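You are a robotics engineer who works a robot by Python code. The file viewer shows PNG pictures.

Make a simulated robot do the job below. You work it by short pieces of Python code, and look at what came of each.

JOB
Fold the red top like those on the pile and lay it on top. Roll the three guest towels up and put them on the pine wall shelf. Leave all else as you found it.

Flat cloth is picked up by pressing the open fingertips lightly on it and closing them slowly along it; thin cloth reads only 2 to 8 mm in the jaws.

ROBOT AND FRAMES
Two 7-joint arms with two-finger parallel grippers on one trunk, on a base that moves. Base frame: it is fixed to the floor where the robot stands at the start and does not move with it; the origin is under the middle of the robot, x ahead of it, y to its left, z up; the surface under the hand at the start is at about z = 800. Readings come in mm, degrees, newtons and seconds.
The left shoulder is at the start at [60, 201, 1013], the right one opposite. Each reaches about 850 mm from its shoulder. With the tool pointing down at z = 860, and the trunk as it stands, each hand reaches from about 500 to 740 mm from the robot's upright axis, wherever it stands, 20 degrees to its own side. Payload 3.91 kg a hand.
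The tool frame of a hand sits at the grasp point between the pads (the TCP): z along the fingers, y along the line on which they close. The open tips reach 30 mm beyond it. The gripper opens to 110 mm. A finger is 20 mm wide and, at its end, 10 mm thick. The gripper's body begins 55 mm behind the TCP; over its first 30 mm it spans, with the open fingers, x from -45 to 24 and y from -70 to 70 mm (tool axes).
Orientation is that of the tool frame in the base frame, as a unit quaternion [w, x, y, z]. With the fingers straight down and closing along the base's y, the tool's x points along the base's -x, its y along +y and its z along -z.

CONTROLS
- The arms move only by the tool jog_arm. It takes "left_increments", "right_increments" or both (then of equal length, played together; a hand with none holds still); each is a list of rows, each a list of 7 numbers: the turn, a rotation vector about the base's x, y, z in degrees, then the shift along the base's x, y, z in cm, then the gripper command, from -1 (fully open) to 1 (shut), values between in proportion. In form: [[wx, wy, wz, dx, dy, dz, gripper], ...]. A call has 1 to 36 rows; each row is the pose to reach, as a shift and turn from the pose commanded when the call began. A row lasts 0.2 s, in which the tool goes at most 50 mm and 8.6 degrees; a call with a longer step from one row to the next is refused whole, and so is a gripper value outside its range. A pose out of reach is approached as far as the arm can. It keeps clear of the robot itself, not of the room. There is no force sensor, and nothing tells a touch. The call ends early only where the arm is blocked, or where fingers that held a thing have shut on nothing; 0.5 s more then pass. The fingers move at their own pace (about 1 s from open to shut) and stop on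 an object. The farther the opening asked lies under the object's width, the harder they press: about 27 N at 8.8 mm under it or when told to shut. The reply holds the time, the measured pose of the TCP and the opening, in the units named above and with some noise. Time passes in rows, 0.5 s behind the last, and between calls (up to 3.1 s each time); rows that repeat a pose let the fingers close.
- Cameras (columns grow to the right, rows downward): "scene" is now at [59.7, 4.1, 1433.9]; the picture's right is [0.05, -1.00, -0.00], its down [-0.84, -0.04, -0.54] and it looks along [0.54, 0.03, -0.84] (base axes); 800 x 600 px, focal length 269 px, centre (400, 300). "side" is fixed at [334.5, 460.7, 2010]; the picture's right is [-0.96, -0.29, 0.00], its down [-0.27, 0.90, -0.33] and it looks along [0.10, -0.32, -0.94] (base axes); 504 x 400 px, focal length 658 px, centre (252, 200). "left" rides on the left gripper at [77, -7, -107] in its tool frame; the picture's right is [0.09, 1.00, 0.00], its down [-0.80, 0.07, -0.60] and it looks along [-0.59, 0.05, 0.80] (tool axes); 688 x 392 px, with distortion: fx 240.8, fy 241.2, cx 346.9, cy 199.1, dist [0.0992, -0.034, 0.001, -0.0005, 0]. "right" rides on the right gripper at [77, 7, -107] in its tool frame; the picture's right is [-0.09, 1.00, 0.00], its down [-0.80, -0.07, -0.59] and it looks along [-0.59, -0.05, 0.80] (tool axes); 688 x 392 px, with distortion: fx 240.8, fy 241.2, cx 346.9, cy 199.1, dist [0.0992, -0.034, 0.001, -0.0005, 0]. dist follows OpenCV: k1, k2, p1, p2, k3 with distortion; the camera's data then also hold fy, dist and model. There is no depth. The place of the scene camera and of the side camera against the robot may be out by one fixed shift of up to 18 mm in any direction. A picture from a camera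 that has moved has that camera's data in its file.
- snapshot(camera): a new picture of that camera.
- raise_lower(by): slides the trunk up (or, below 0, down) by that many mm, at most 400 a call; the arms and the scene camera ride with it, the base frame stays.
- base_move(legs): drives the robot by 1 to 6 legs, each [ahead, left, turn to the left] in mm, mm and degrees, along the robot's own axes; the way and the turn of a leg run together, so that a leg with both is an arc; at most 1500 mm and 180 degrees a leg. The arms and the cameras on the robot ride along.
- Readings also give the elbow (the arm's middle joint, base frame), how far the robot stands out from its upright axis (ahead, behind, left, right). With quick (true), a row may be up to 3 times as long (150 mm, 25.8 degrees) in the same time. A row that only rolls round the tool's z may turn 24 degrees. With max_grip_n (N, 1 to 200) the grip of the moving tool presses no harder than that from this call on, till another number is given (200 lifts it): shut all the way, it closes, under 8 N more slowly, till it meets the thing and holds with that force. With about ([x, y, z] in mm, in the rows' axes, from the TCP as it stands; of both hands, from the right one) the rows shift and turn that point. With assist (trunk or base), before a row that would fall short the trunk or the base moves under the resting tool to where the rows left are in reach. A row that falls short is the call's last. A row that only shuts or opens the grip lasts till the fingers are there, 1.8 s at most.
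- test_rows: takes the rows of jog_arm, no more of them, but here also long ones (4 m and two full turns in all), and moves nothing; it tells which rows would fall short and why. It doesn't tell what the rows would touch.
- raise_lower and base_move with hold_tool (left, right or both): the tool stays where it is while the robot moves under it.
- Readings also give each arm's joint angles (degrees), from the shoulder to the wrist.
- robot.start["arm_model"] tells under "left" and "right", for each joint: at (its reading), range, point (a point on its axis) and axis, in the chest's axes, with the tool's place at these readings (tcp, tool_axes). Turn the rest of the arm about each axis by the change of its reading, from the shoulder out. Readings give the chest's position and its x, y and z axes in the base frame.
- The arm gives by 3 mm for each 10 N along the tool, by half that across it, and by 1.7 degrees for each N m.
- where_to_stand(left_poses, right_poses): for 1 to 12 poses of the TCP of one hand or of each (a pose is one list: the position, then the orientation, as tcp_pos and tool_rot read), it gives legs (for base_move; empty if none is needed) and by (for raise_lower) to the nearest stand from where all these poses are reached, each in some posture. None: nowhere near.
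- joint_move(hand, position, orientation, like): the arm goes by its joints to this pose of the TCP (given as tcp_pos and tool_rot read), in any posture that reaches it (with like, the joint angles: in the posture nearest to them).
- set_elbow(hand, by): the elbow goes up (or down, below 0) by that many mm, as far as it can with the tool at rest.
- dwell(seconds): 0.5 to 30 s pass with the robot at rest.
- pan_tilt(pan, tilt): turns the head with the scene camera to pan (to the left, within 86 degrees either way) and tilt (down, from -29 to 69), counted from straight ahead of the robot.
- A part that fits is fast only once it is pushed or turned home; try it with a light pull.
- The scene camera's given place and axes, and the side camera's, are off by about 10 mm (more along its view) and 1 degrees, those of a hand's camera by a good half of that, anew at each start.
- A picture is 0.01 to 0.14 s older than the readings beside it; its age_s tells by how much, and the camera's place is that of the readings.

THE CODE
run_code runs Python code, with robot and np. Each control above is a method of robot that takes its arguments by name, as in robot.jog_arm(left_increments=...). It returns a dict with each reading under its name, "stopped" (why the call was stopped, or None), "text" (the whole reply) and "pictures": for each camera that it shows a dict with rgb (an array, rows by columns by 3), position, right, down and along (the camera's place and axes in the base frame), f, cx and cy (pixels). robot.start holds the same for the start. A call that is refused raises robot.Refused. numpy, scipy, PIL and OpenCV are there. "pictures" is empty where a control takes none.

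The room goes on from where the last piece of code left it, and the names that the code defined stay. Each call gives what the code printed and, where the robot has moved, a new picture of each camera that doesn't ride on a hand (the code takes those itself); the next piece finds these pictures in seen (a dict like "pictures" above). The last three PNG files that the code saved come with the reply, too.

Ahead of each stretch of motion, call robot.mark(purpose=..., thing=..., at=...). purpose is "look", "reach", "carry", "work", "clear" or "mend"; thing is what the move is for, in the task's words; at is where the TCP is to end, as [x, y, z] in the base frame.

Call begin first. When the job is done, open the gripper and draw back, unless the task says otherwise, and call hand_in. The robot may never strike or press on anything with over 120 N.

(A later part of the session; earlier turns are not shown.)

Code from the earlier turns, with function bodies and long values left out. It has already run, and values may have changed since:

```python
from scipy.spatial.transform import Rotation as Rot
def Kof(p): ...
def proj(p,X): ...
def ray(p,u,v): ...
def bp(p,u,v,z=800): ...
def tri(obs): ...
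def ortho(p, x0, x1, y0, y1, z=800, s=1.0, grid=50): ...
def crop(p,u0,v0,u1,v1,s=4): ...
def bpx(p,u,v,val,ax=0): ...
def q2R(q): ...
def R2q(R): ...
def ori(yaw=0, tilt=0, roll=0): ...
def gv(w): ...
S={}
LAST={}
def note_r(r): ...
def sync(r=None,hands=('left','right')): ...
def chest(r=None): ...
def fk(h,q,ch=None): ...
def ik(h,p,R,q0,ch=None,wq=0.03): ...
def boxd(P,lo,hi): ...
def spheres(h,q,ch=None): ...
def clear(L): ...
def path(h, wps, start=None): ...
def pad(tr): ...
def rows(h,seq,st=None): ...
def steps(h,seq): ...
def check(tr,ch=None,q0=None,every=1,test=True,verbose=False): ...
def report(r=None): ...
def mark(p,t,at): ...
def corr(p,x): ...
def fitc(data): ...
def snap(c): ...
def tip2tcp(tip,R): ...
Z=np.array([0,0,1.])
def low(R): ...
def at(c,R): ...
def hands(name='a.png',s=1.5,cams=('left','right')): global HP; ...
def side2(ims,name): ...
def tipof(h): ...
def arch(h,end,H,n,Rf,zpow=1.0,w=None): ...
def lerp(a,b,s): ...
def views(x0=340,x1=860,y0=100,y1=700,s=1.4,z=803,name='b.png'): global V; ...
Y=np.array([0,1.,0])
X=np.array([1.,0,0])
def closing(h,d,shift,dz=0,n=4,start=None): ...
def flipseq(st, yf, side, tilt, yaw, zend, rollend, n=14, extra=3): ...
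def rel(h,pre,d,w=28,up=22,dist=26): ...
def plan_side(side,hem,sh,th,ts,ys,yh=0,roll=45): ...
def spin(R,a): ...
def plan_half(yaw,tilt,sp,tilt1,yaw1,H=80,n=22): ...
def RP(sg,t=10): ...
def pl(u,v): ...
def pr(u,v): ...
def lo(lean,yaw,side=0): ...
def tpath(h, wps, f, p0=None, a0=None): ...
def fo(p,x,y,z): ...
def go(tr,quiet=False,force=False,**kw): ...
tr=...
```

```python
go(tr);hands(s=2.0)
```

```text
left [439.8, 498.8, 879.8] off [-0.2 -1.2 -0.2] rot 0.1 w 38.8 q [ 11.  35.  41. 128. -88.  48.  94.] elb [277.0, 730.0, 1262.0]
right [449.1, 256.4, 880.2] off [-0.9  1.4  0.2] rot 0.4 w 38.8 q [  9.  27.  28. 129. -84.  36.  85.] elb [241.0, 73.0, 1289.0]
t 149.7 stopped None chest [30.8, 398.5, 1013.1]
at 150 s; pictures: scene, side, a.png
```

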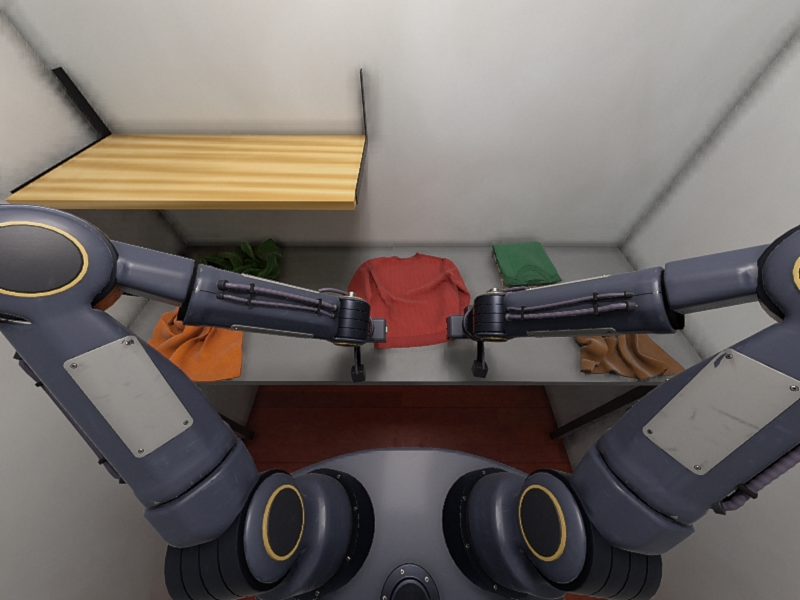

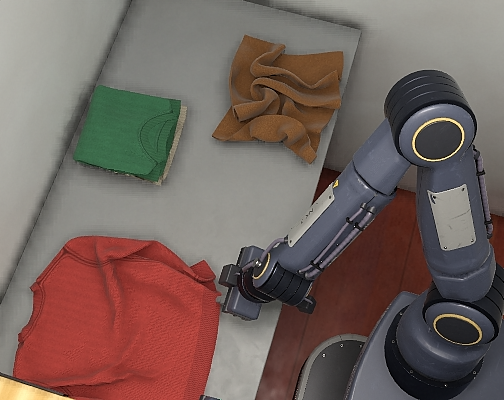

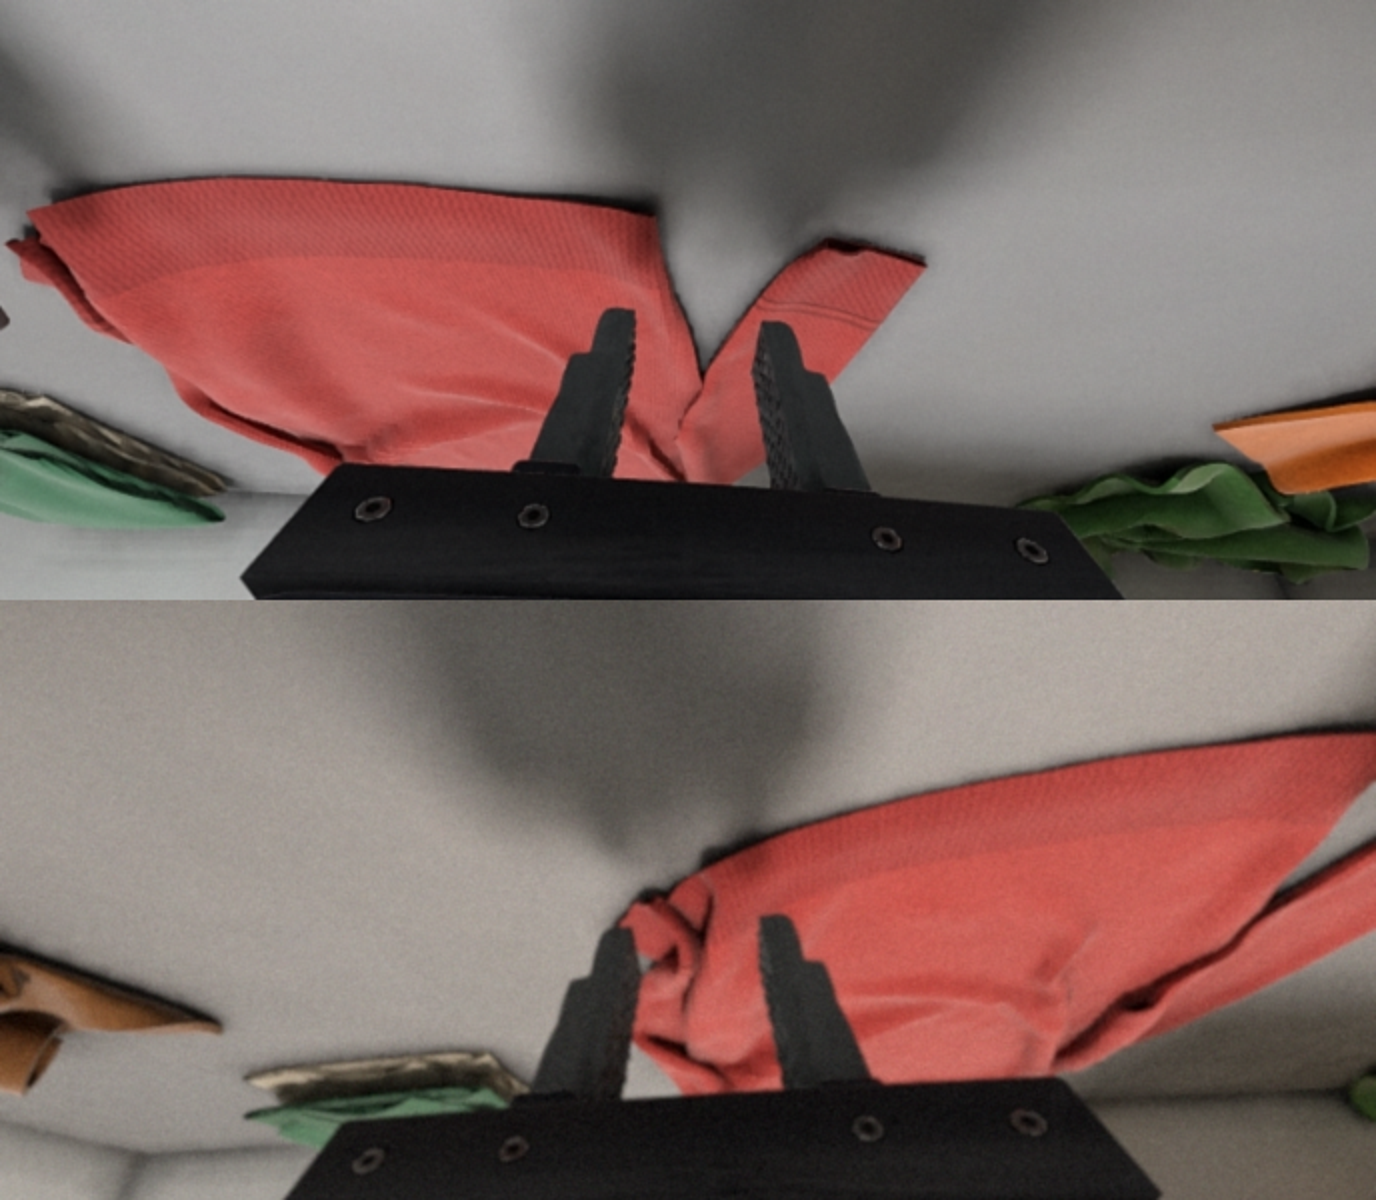

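```python
V={c:snap(c) for c in ('scene','side')}
side2([ortho(HP['left'],420,560,460,620,z=803,s=4,grid=10),ortho(HP['right'],440,580,180,320,z=805,s=4,grid=10),ortho(V['side'],440,580,180,320,z=805,s=4,grid=10)],'a.png')
```

```text
at 150 s; pictures: a.png
```

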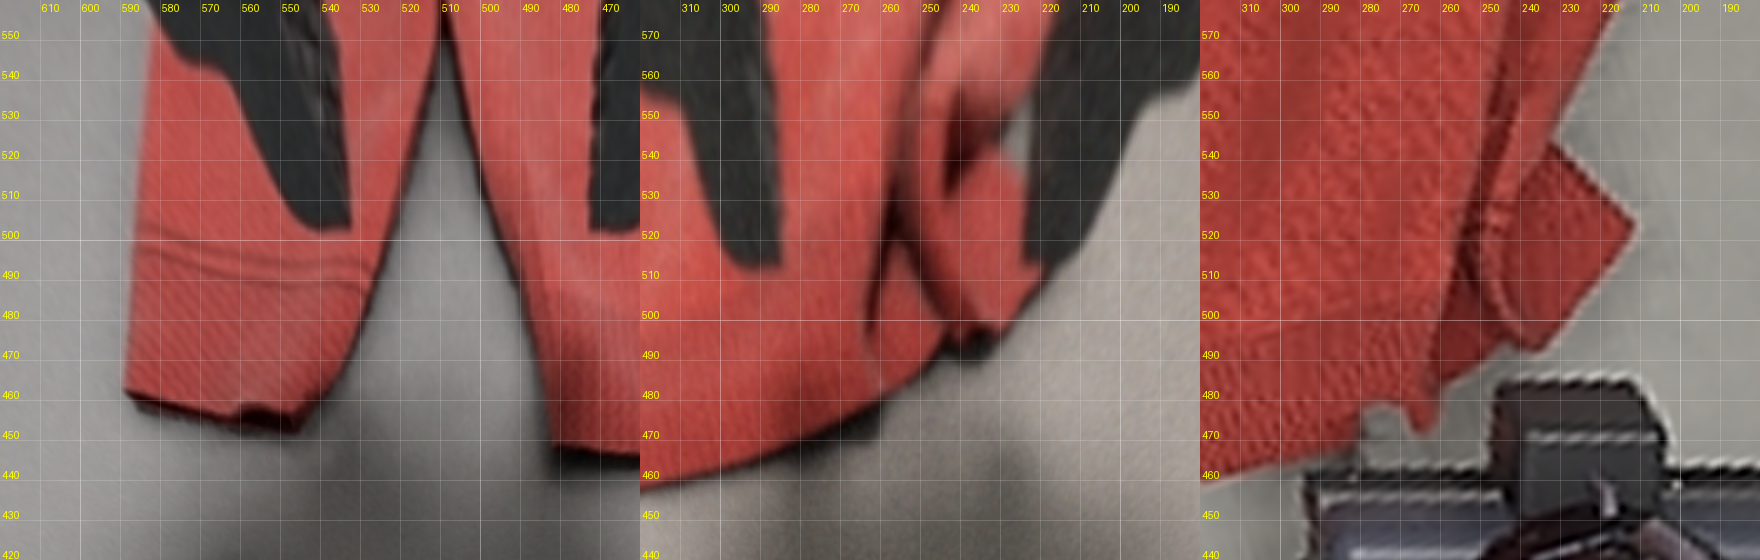

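```python
RL=ori(78,-6);dL=ori(78).apply([0,1,0]);RR=ori(-40,5);dR=ori(-40).apply([0,-1,0])
aL=(at([470,567,799.5],RL),RL,36.);aR=(at([520,230,800.5],RR),RR,34.)
sL=path('left',[(11,aL[0]+35*Z,RL,36),(2,aL[0]+8*Z,RL,36),(2,aL[0],RL,36)])+closing('left',-dL,11,0.5,start=aL)
sR=path('right',[(11,aR[0]+40*Z,RR,34),(2,aR[0]+10*Z,RR,34),(2,aR[0],RR,34)])+closing('right',-dR,10,0,start=aR)
sL+=path('left',[(4,sL[-1][0]+35*Z+30*Y,ori(68,0),None)],start=sL[-1])
sR+=path('right',[(4,sR[-1][0]+35*Z-35*Y-8*X,None,None)],start=sR[-1])
tr={'left':sL,'right':sR};check(tr);
```

```text
left 26 rows; step [14.3  7.5] {'shelf': (52, 25), 'wall': (290, 24), 'table': (80, 15), '-err': (0, 25), 'lim': (27, 0)} q end [ 23.  39.  37. 105. -52.  59. 110.]
right 26 rows; step [16.4  4. ] {'shelf': (215, 10), 'wall': (251, 19), 'table': (83, 21), '-err': (0, 25), 'lim': (27, 0)} q end [ 16.  39.  28. 100. -52.  56.  80.]
mutual (115, 0)
every row is in reach
at 150 s; pictures: scene, side
```

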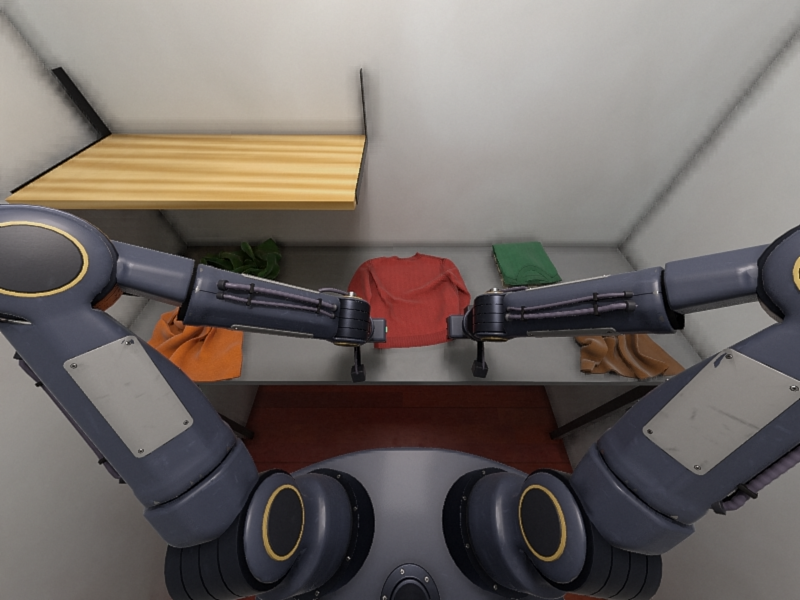

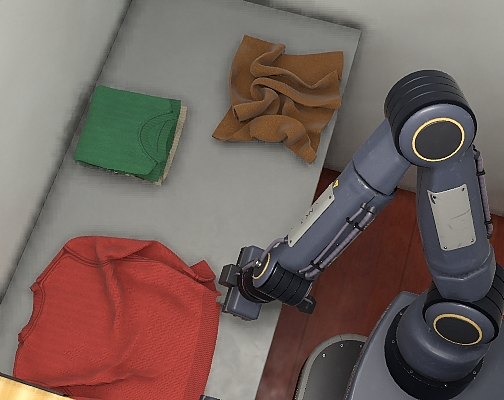

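```python
mark('reach','red top: cuffs',sR[-1][0])
go(tr);hands()
```

```text
left [480.0, 591.5, 865.9] off [-0.3 -0.9  0.5] rot 0.3 w 4.9 q [ 24.  38.  38. 105. -51.  59. 110.] elb [279.0, 772.0, 1232.0]
right [519.3, 202.9, 866.0] off [-0.7  1.5  0.2] rot 0.4 w 4.6 q [ 15.  38.  27. 100. -51.  56.  80.] elb [295.0, 58.0, 1243.0]
t 155.7 stopped None chest [31.3, 398.6, 1012.5]
at 156 s; pictures: scene, side, a.png
```

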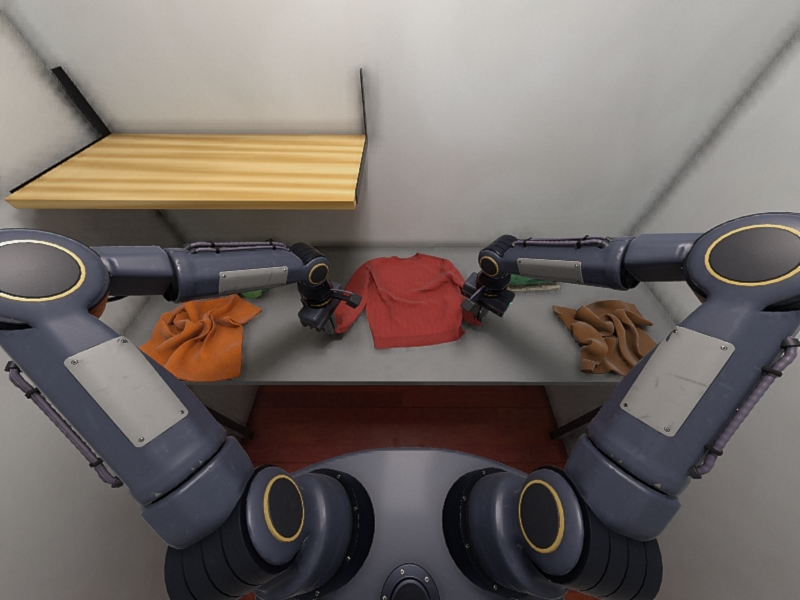

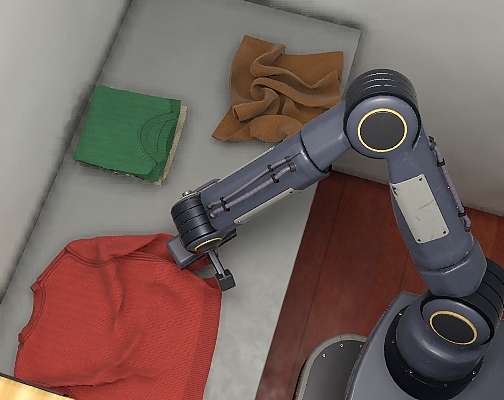

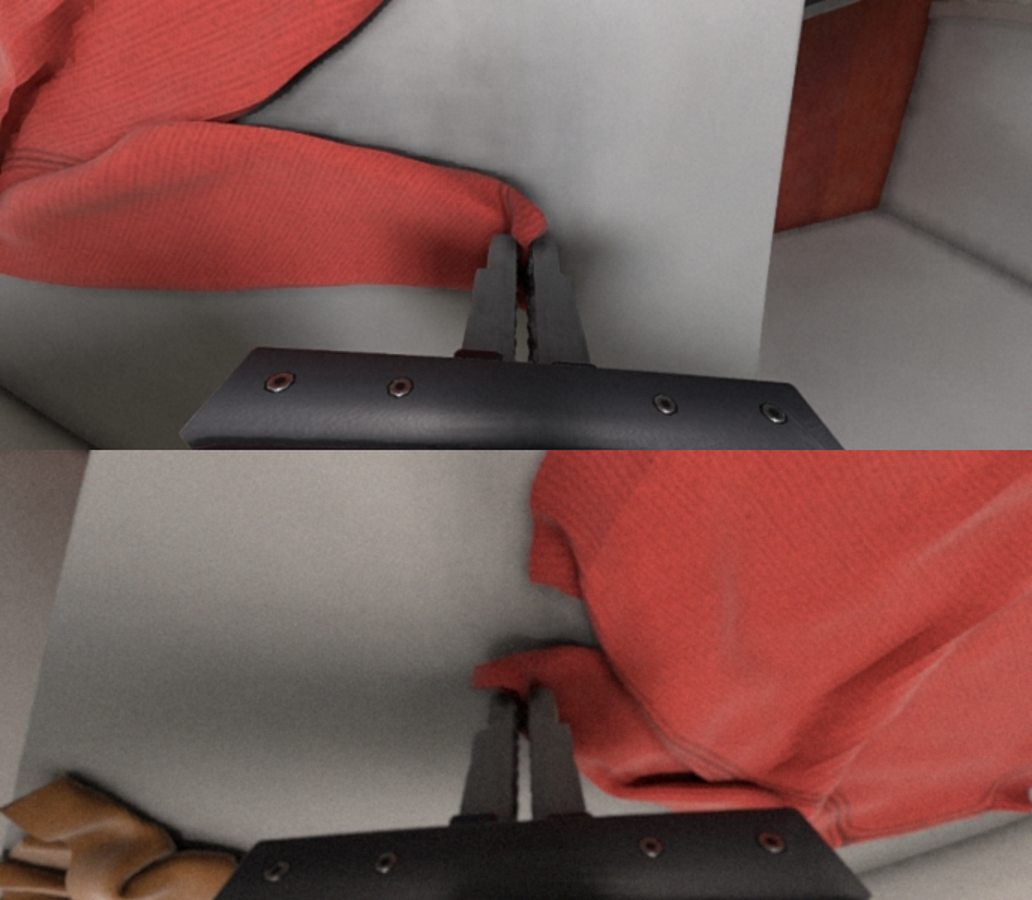

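```python
YC=391.
RL=ori(33,26);RR=ori(-33,5)
tr={'left':path('left',[(5,tip2tcp([510,680,835],ori(50,15)),ori(50,15),None),(7,tip2tcp([562,YC+355,818],RL),RL,None)]),
    'right':path('right',[(5,tip2tcp([530,120,845],RR),RR,None),(7,tip2tcp([562,YC-355,818],RR),RR,None)])}
check(tr,test=False)
mark('work','red top: draw sleeves out',tr['right'][-1][0])
go(tr);hands();views(y0=20,y1=760,s=1.25,z=803)
```

```text
left 12 rows; step [19.4  4.7] {'shelf': (53, 0), 'wall': (255, 11), 'table': (87, 11), '-err': (0, 11), 'lim': (45, 4)} q end [ 33.  37.  30. 105. -85.  43.  84.]
right 12 rows; step [17.8  1.4] {'shelf': (259, 0), 'wall': (223, 11), 'table': (100, 11), '-err': (0, 11), 'lim': (52, 0)} q end [ 34.  42.  27.  85. -48.  57.  46.]
mutual (243, 0)
left [550.8, 737.8, 845.0] off [-0.2 -1.   0. ] rot 0.4 w 4.9 q [ 33.  37.  29. 105. -84.  42.  83.] elb [258.0, 797.0, 1229.0]
right [558.7, 39.2, 847.9] off [-1.1  1.8  0. ] rot 0.4 w 4.6 q [ 33.  41.  27.  85. -48.  57.  46.] elb [277.0, -3.0, 1210.0]
t 158.6 stopped None chest [31.4, 398.5, 1012.3]
at 159 s; pictures: scene, side, a.png, b.png
```

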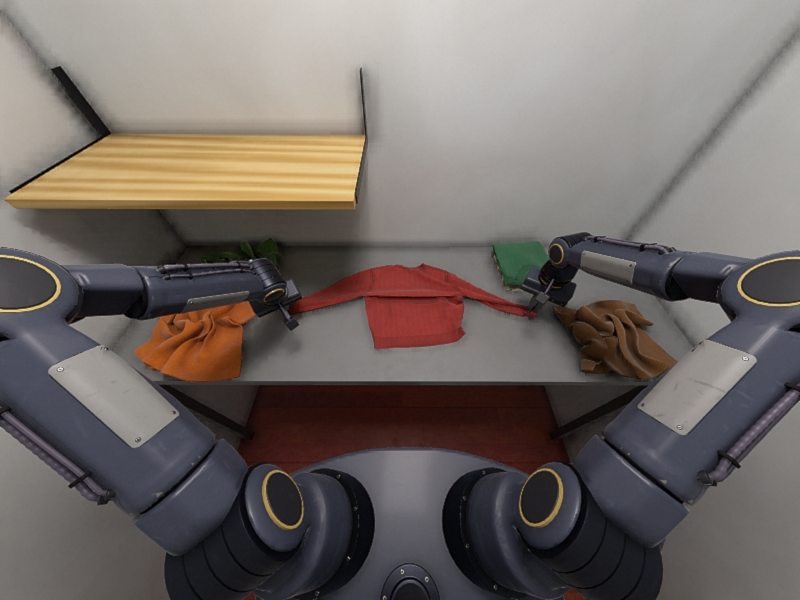

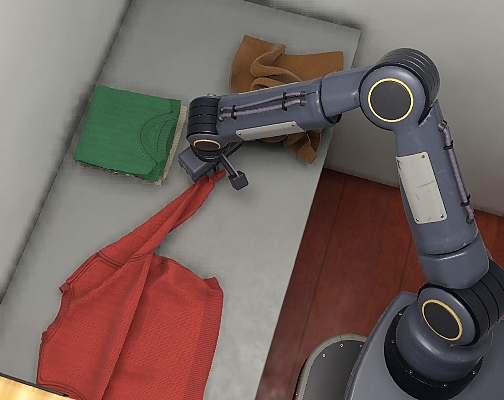

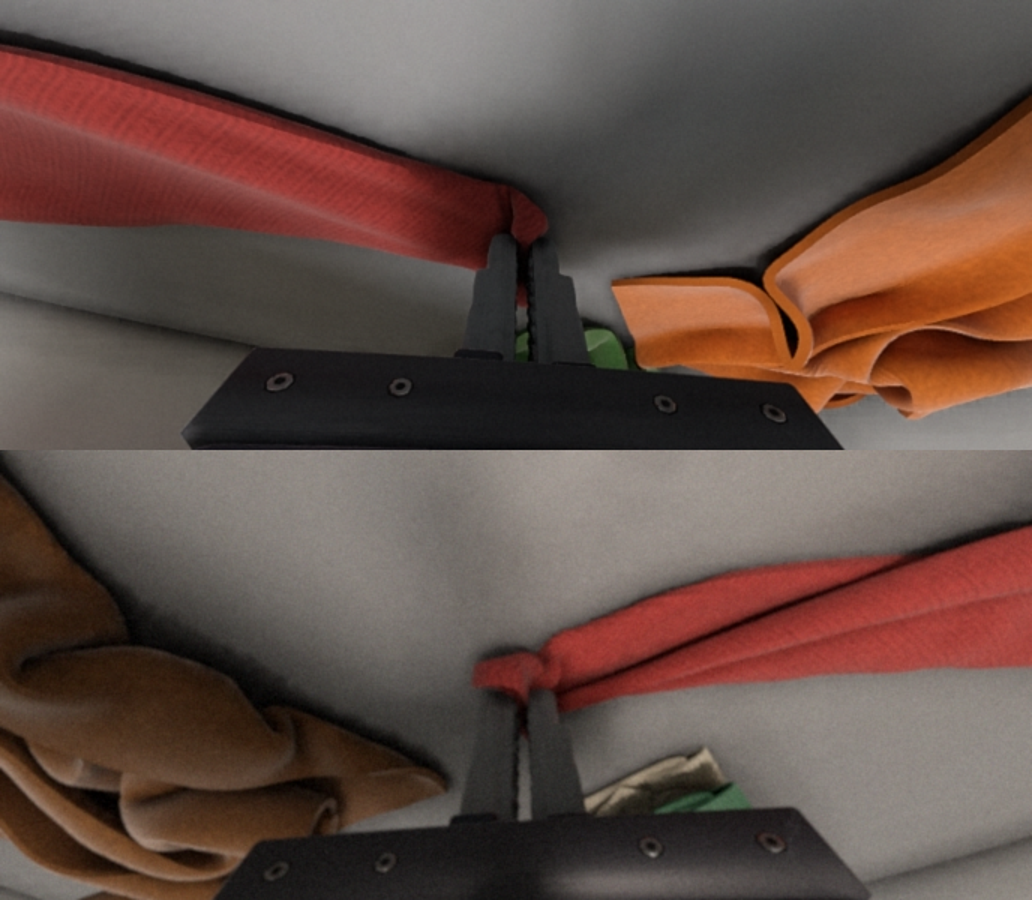

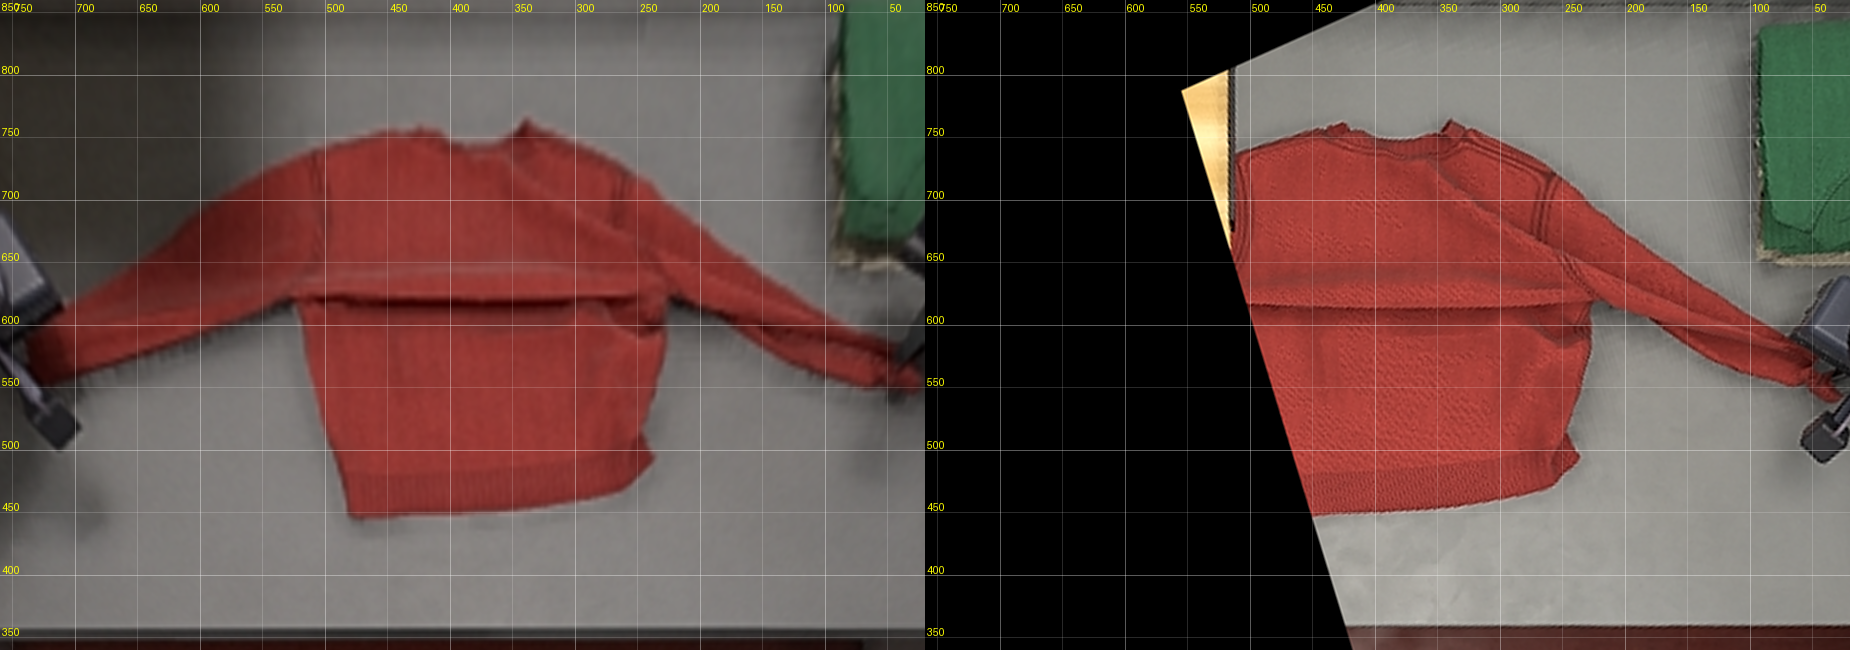

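```python
YC=380.
def Rf(s):
    u=np.clip((s-0.08)/0.84,0,1)
    return Rot.from_euler('z',52,degrees=True)*Rot.from_euler('x',-40*np.clip((s-.6)/.4,0,1),degrees=True)*Rot.from_euler('z',-52,degrees=True)*ori(-33+265*u,5*(1-s))
def arch_t(h,end,H,n,Rf,zpow=0.7):
    p0=tipof(h);end=np.array(end,float);seq=[]
    for i in range(1,n+1):
        s=i/n;a=np.pi*s;u=s+0.06*np.sin(2*np.pi*s)
        R=Rf(s);seq.append((tip2tcp(p0+(end-p0)*u+Z*H*np.sin(a)**zpow if i<n else end,R),R,S[h][2]))
    return seq
seq=arch_t('right',[485,YC-14,824],115,40,Rf,0.8)
check({'right':seq},every=2);
```

```text
right 40 rows; step [20.   8.3] {'shelf': (130, 34), 'wall': (225, 0), 'table': (50, 39), '-err': (0, 39), 'lim': (23, 39)} q end [  -6.   67.   45.  109.  -99.   92. -129.]
mutual (137, 39)
at 159 s; pictures: none, as the robot has not moved
```

```python
mark('work','red top: fold right sleeve in',seq[-1][0])
go({'right':seq});hands(cams=('right',));views(y0=150,y1=650,s=1.6,z=805)
```

```text
left [550.6, 738.3, 844.7] off [-0.4 -0.5 -0.3] rot 0.5 w 4.9 q [ 34.  37.  30. 105. -85.  43.  84.] elb [258.0, 800.0, 1227.0]
right [469.6, 378.5, 847.5] off [-0.2  0.6  0.5] rot 0.3 w 4.2 q [  -6.   66.   45.  109.  -99.   92. -128.] elb [398.0, 185.0, 1153.0]
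t 168.1 stopped None chest [31.3, 399.3, 1013.3]
at 168 s; pictures: scene, side, a.png, b.png
```

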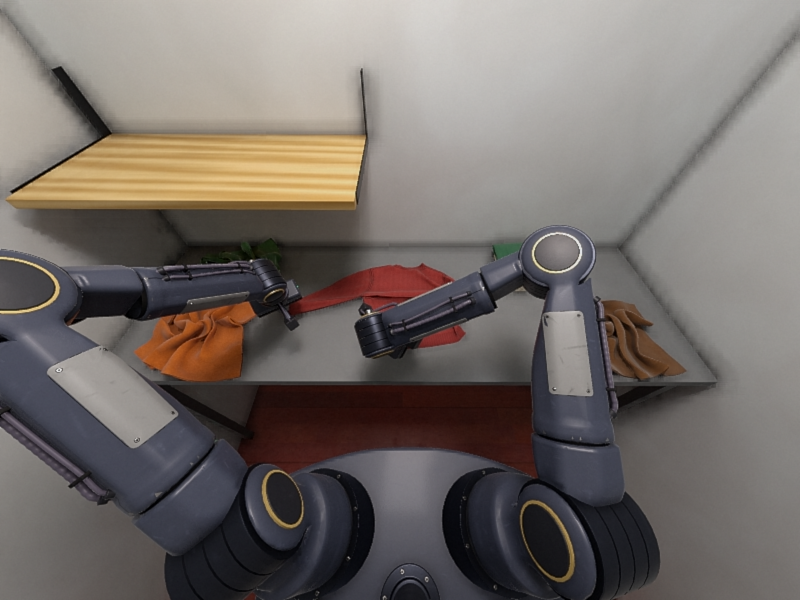

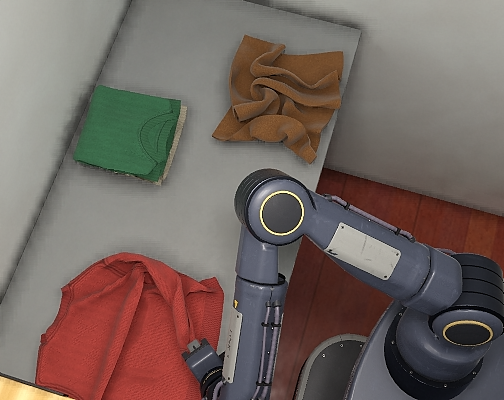

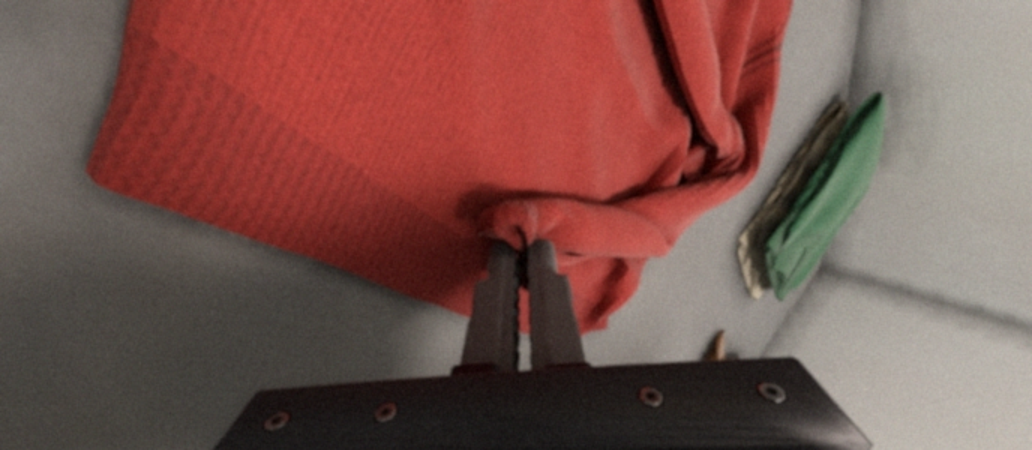

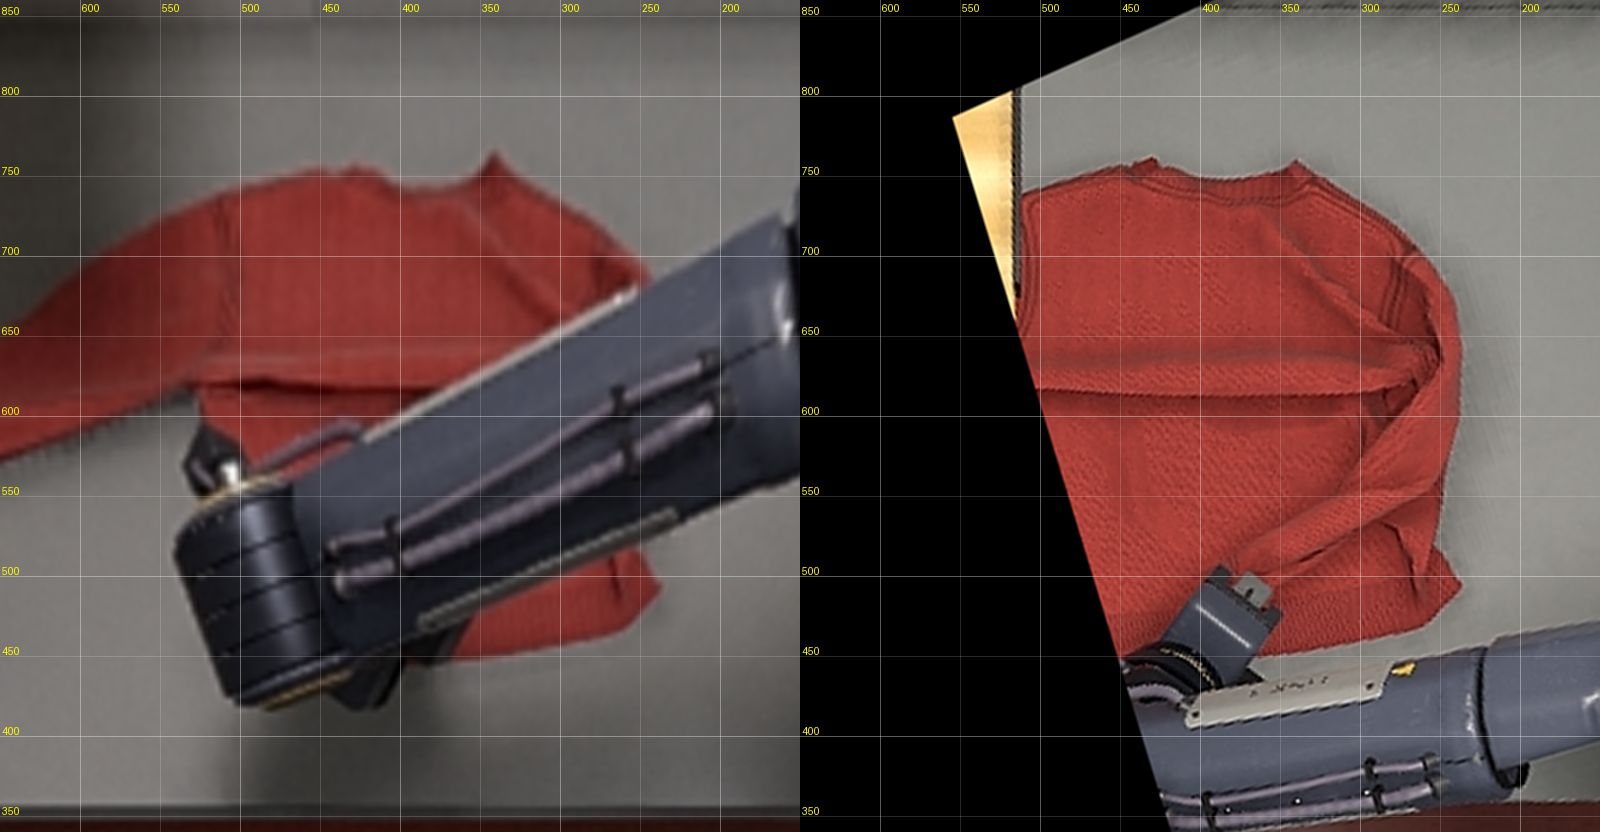

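```python
def Rf2(s):
    return Rot.from_euler('z',52,degrees=True)*Rot.from_euler('x',-40*np.clip(1-s/.45,0,1),degrees=True)*Rot.from_euler('z',-52,degrees=True)*ori(232-90*s,0)
seq=arch_t('right',[530,45,815],95,20,Rf2,0.8)
check({'right':seq},every=2,test=False)
mark('mend','red top: lay right sleeve out',seq[-1][0])
go({'right':seq});hands(cams=('right',));views(x0=400,x1=800,y0=0,y1=400,s=2.2,z=805)
```

```text
right 20 rows; step [32.5  6.3] {'shelf': (139, 2), 'wall': (228, 16), 'table': (77, 0), '-err': (0, 19), 'lim': (26, 0)} q end [  52.   51.   58.   88.  -66.   73. -120.]
mutual (170, 0)
left [550.5, 737.4, 845.1] off [-0.5 -1.4  0.1] rot 0.5 w 4.9 q [ 34.  37.  30. 105. -85.  43.  84.] elb [257.0, 800.0, 1227.0]
right [529.4, 45.2, 844.5] off [-0.6  0.2 -0.5] rot 0.4 w 4.2 q [  51.   49.   56.   89.  -65.   71. -120.] elb [252.0, -65.0, 1151.0]
t 172.7 stopped None chest [31.2, 398.5, 1012.6]
at 173 s; pictures: scene, side, a.png, b.png
```

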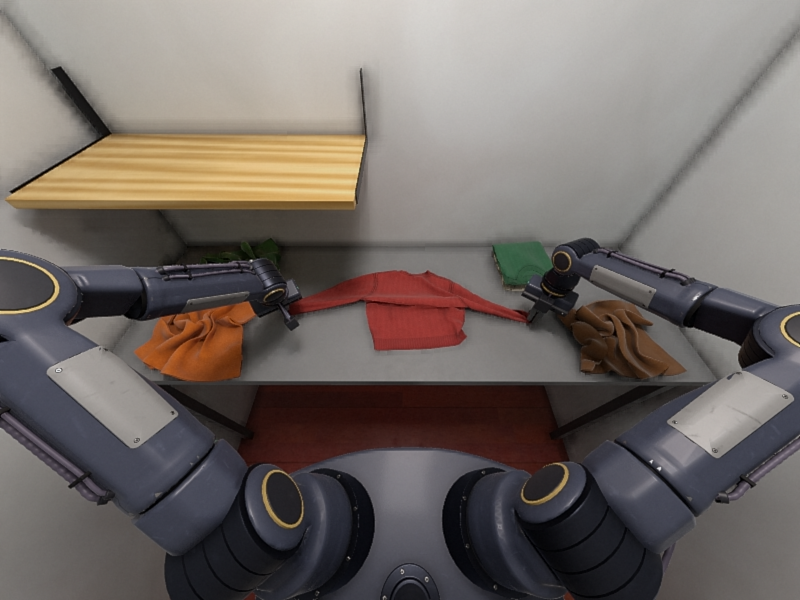

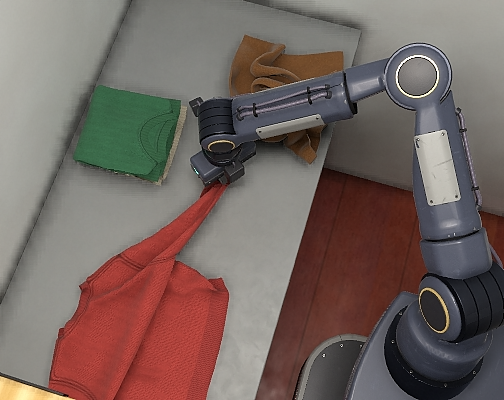

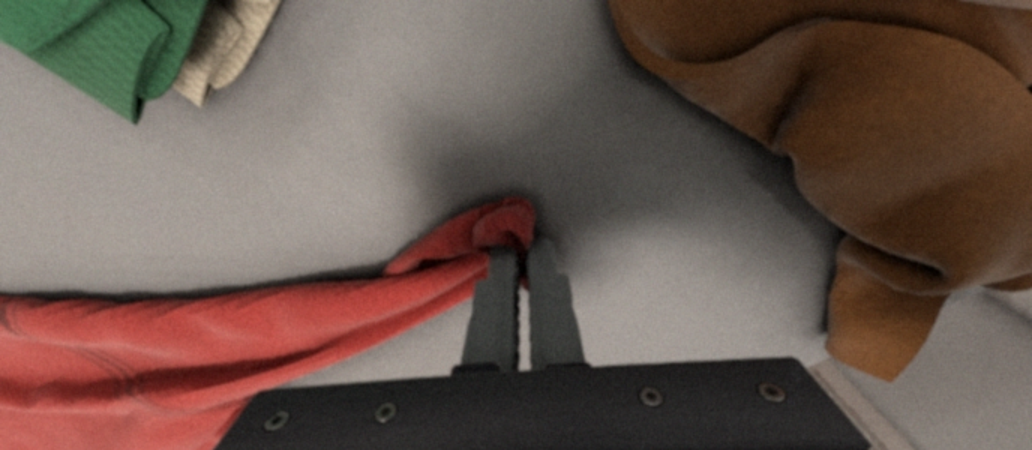

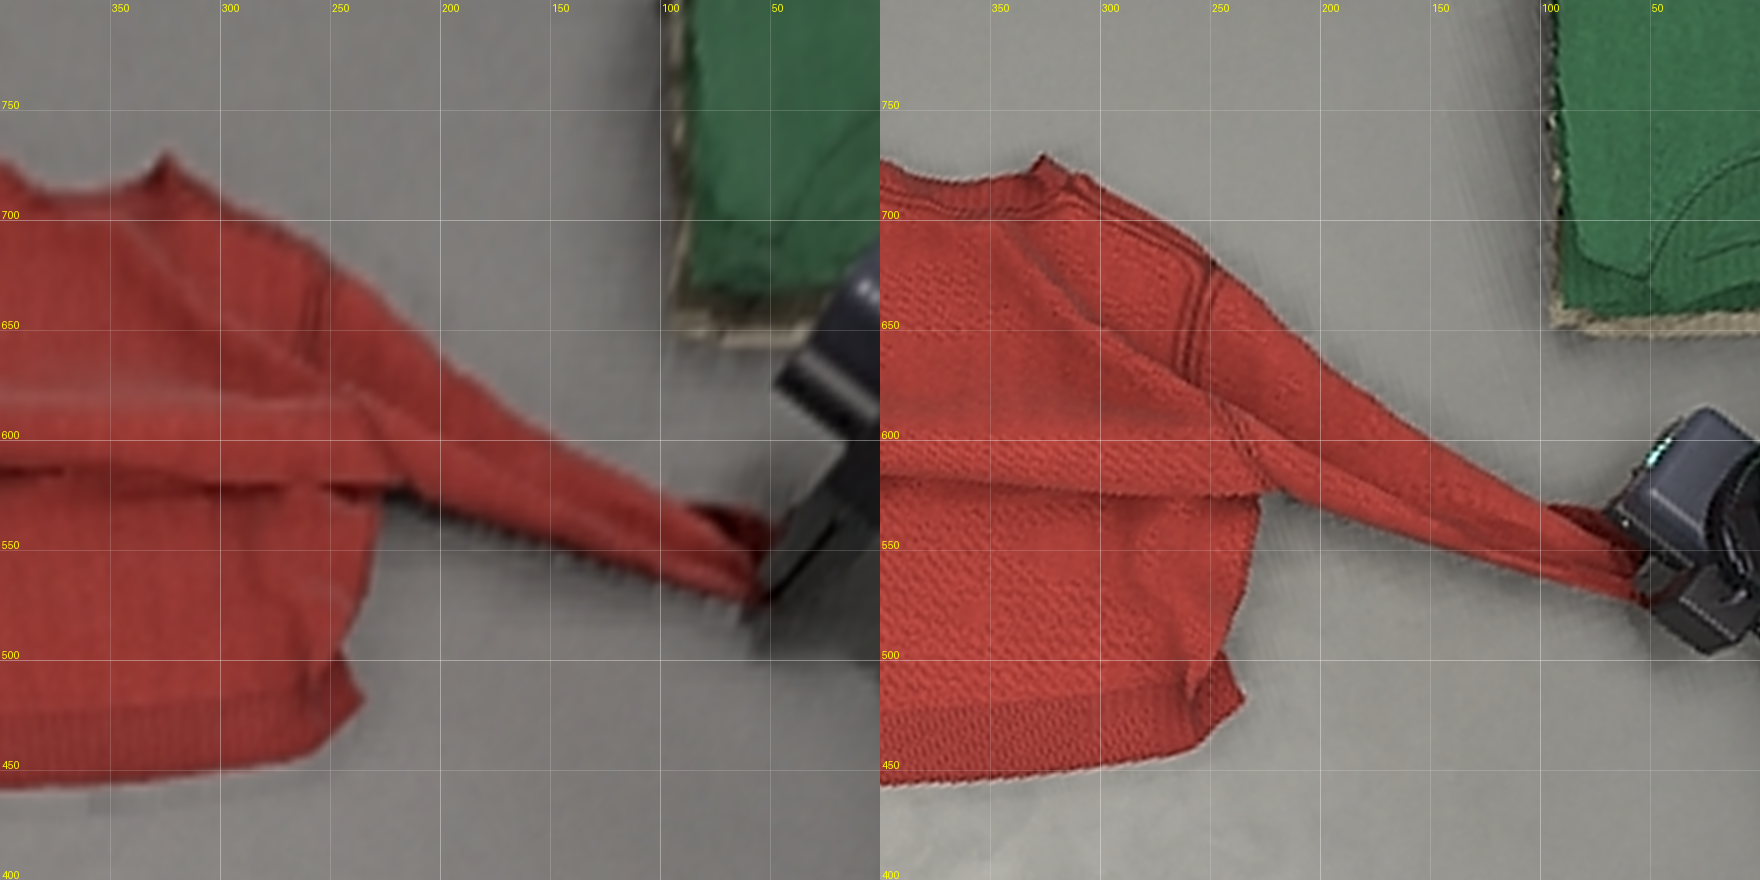

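```python
R1=ori(60,0)
sR=path('right',[(11,tip2tcp([528,68,828],R1),R1,None)])
p,R,_=sR[-1]
sR+=[(p,R,30.),(p,R,30.)]
sR+=path('right',[(3,p+45*Z,ori(50,3),30),(10,[445,225,890],ori(0,15),40)],start=sR[-1])
p,R,_=S['left'];p=p+np.array([4,-8,-6.])
sL=path('left',[(3,p,None,None)])+[(p,R,30.),(p,R,30.)]
sL+=path('left',[(3,p+35*Z-15*X,R,30),(11,[440,505,890],ori(0,15),40)],start=sL[-1])
tr={'left':sL,'right':sR};check(tr)
mark('mend','red top: hem corners',sR[-1][0])
go(tr);hands();views(y0=20,y1=760,s=1.25,z=803)
```

```text
left 26 rows; step [37.5  3.2] {'shelf': (72, 7), 'wall': (251, 2), 'table': (81, 2), '-err': (0, 25), 'lim': (31, 17)} q end [ 15.  35.  45. 121. -70.  52.  75.]
right 26 rows; step [30.6  7.5] {'shelf': (271, 25), 'wall': (237, 0), 'table': (99, 0), '-err': (0, 25), 'lim': (29, 25)} q end [ 21.  25.  36. 123. -62.  43.  59.]
mutual (138, 25)
every row is in reach
left [440.4, 504.4, 890.1] off [ 0.4 -0.6  0.1] rot 0.4 w 40.7 q [ 15.  35.  46. 121. -69.  52.  74.] elb [274.0, 744.0, 1255.0]
right [444.6, 225.5, 890.3] off [-0.4  0.5  0.3] rot 0.5 w 39.9 q [ 21.  25.  36. 123. -62.  42.  58.] elb [224.0, 46.0, 1283.0]
t 179.3 stopped None chest [30.8, 398.4, 1012.2]
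at 179 s; pictures: scene, side, a.png, b.png
```

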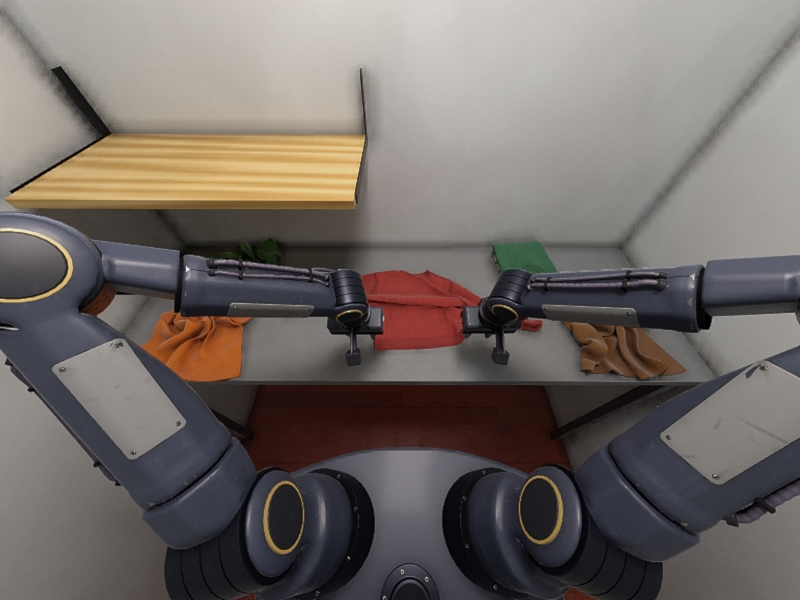

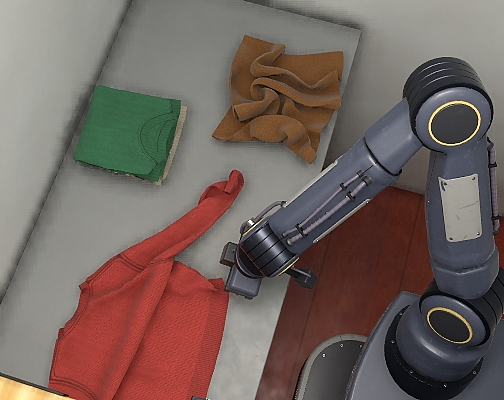

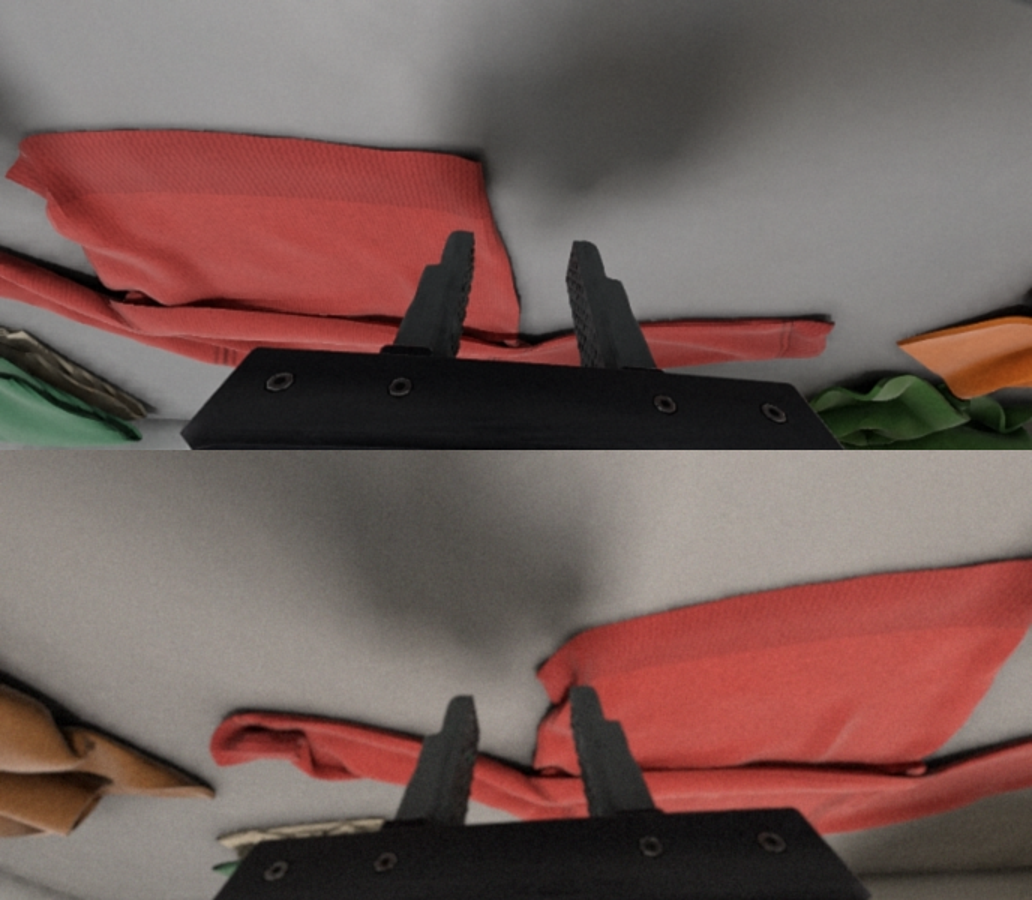

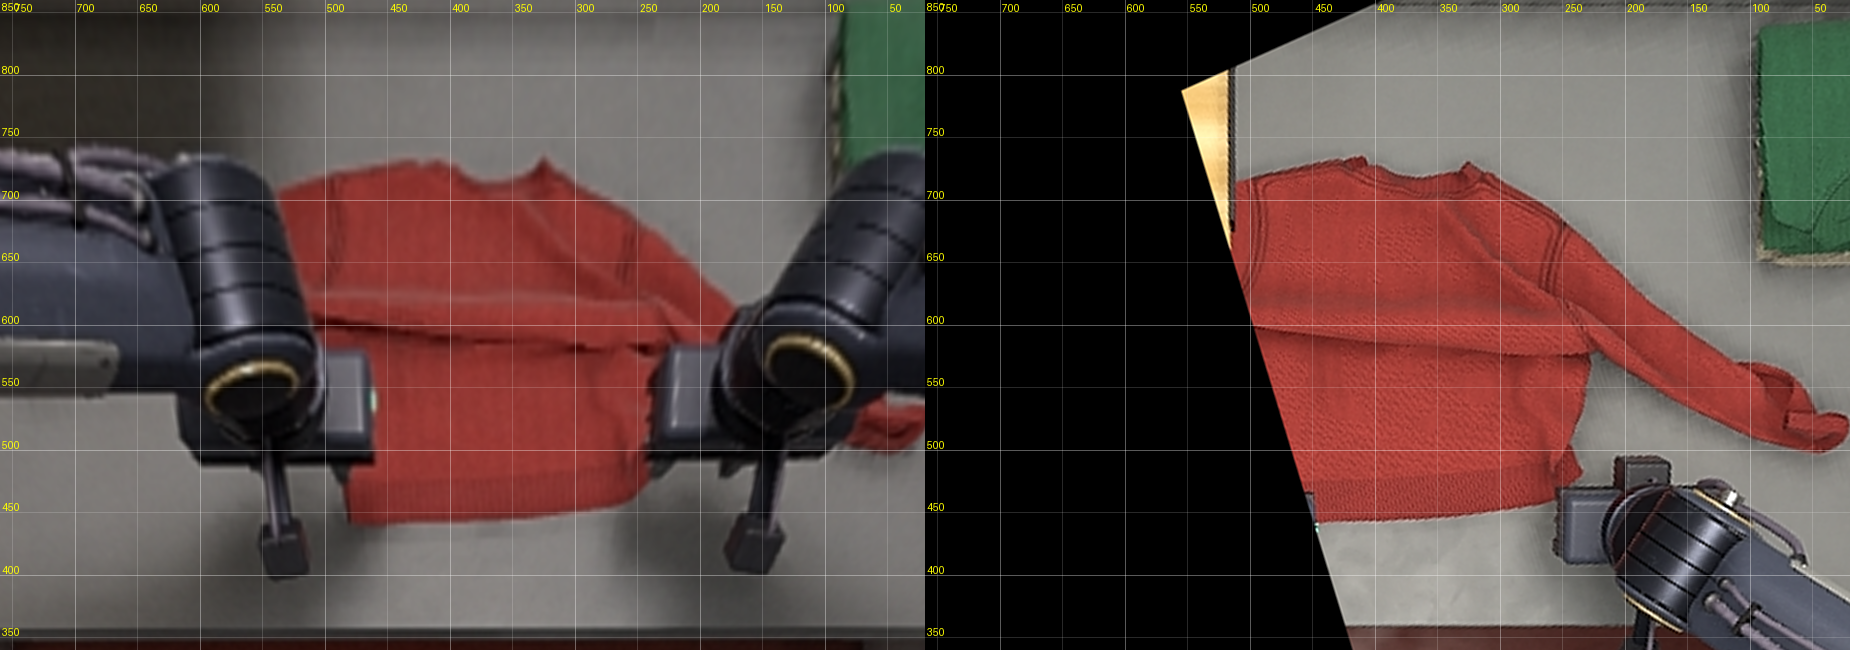

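```python
RL=ori(12,15);dL=ori(12).apply([0,1,0]);RR=ori(-5,15);dR=ori(-5).apply([0,-1,0])
cl=bp(HP['left'],481/1.5,161/1.5,803);cr=bp(HP['right'],538/1.5,(671-450)/1.5,803);print(cl,cr)
aL=(at([cl[0]+13,cl[1]-6,799.5],RL),RL,30.);aR=(at([cr[0]+4,cr[1]+7,799.5],RR),RR,28.)
sL=path('left',[(4,aL[0]+25*Z,RL,30),(1,aL[0]+8*Z,RL,30),(2,aL[0],RL,30)])+closing('left',-dL,4,0.5,start=aL,n=3)
sR=path('right',[(4,aR[0]+25*Z,RR,28),(1,aR[0]+8*Z,RR,28),(2,aR[0],RR,28)])+closing('right',-dR,4,0.5,start=aR,n=3)
mark('mend','red top: pinch hem corners',sR[-1][0])
go({'left':sL,'right':sR})
if min(LAST['left_width'],LAST['right_width'])>1.5:
    R0=ori(0,10)
    tr={'left':path('left',[(3,S['left'][0]+14*Z-8*X+4*Y,None,None),(6,at([395,494,812],R0),R0,None)]),'right':path('right',[(3,S['right'][0]+14*Z-20*X,None,None),(6,at([390,252,812],R0),R0,None)])}
    mark('mend','red top: draw hem square',tr['right'][-1][0])
    go(tr)
hands();views(y0=20,y1=760,s=1.25,z=803)
```

```text
[441.38218934 481.44009977 803.        ] [482.54686381 235.30609756 803.        ]
left [455.5, 469.8, 833.1] off [ 0.3 -1.7  2.1] rot 0.2 w 3.0 q [  5.  48.  36. 116. -79.  54.  98.] elb [336.0, 699.0, 1220.0]
right [487.0, 247.7, 833.6] off [0.1 1.4 2.6] rot 0.5 w 3.8 q [ 14.  39.  29. 116. -74.  42.  73.] elb [299.0, 61.0, 1240.0]
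t 182.8 stopped None chest [30.4, 398.4, 1012.2]
left [397.2, 493.4, 843.4] off [-0.5 -0.6  0.5] rot 0.3 w 2.7 q [ 12.  40.  41. 126. -74.  50.  84.] elb [302.0, 731.0, 1240.0]
right [392.1, 253.4, 842.7] off [-0.6  1.4 -0.2] rot 0.2 w 2.3 q [ 15.  31.  33. 131. -71.  41.  74.] elb [261.0, 56.0, 1268.0]
t 185.1 stopped None chest [30.8, 398.5, 1012.6]
at 185 s; pictures: scene, side, a.png, b.png
```

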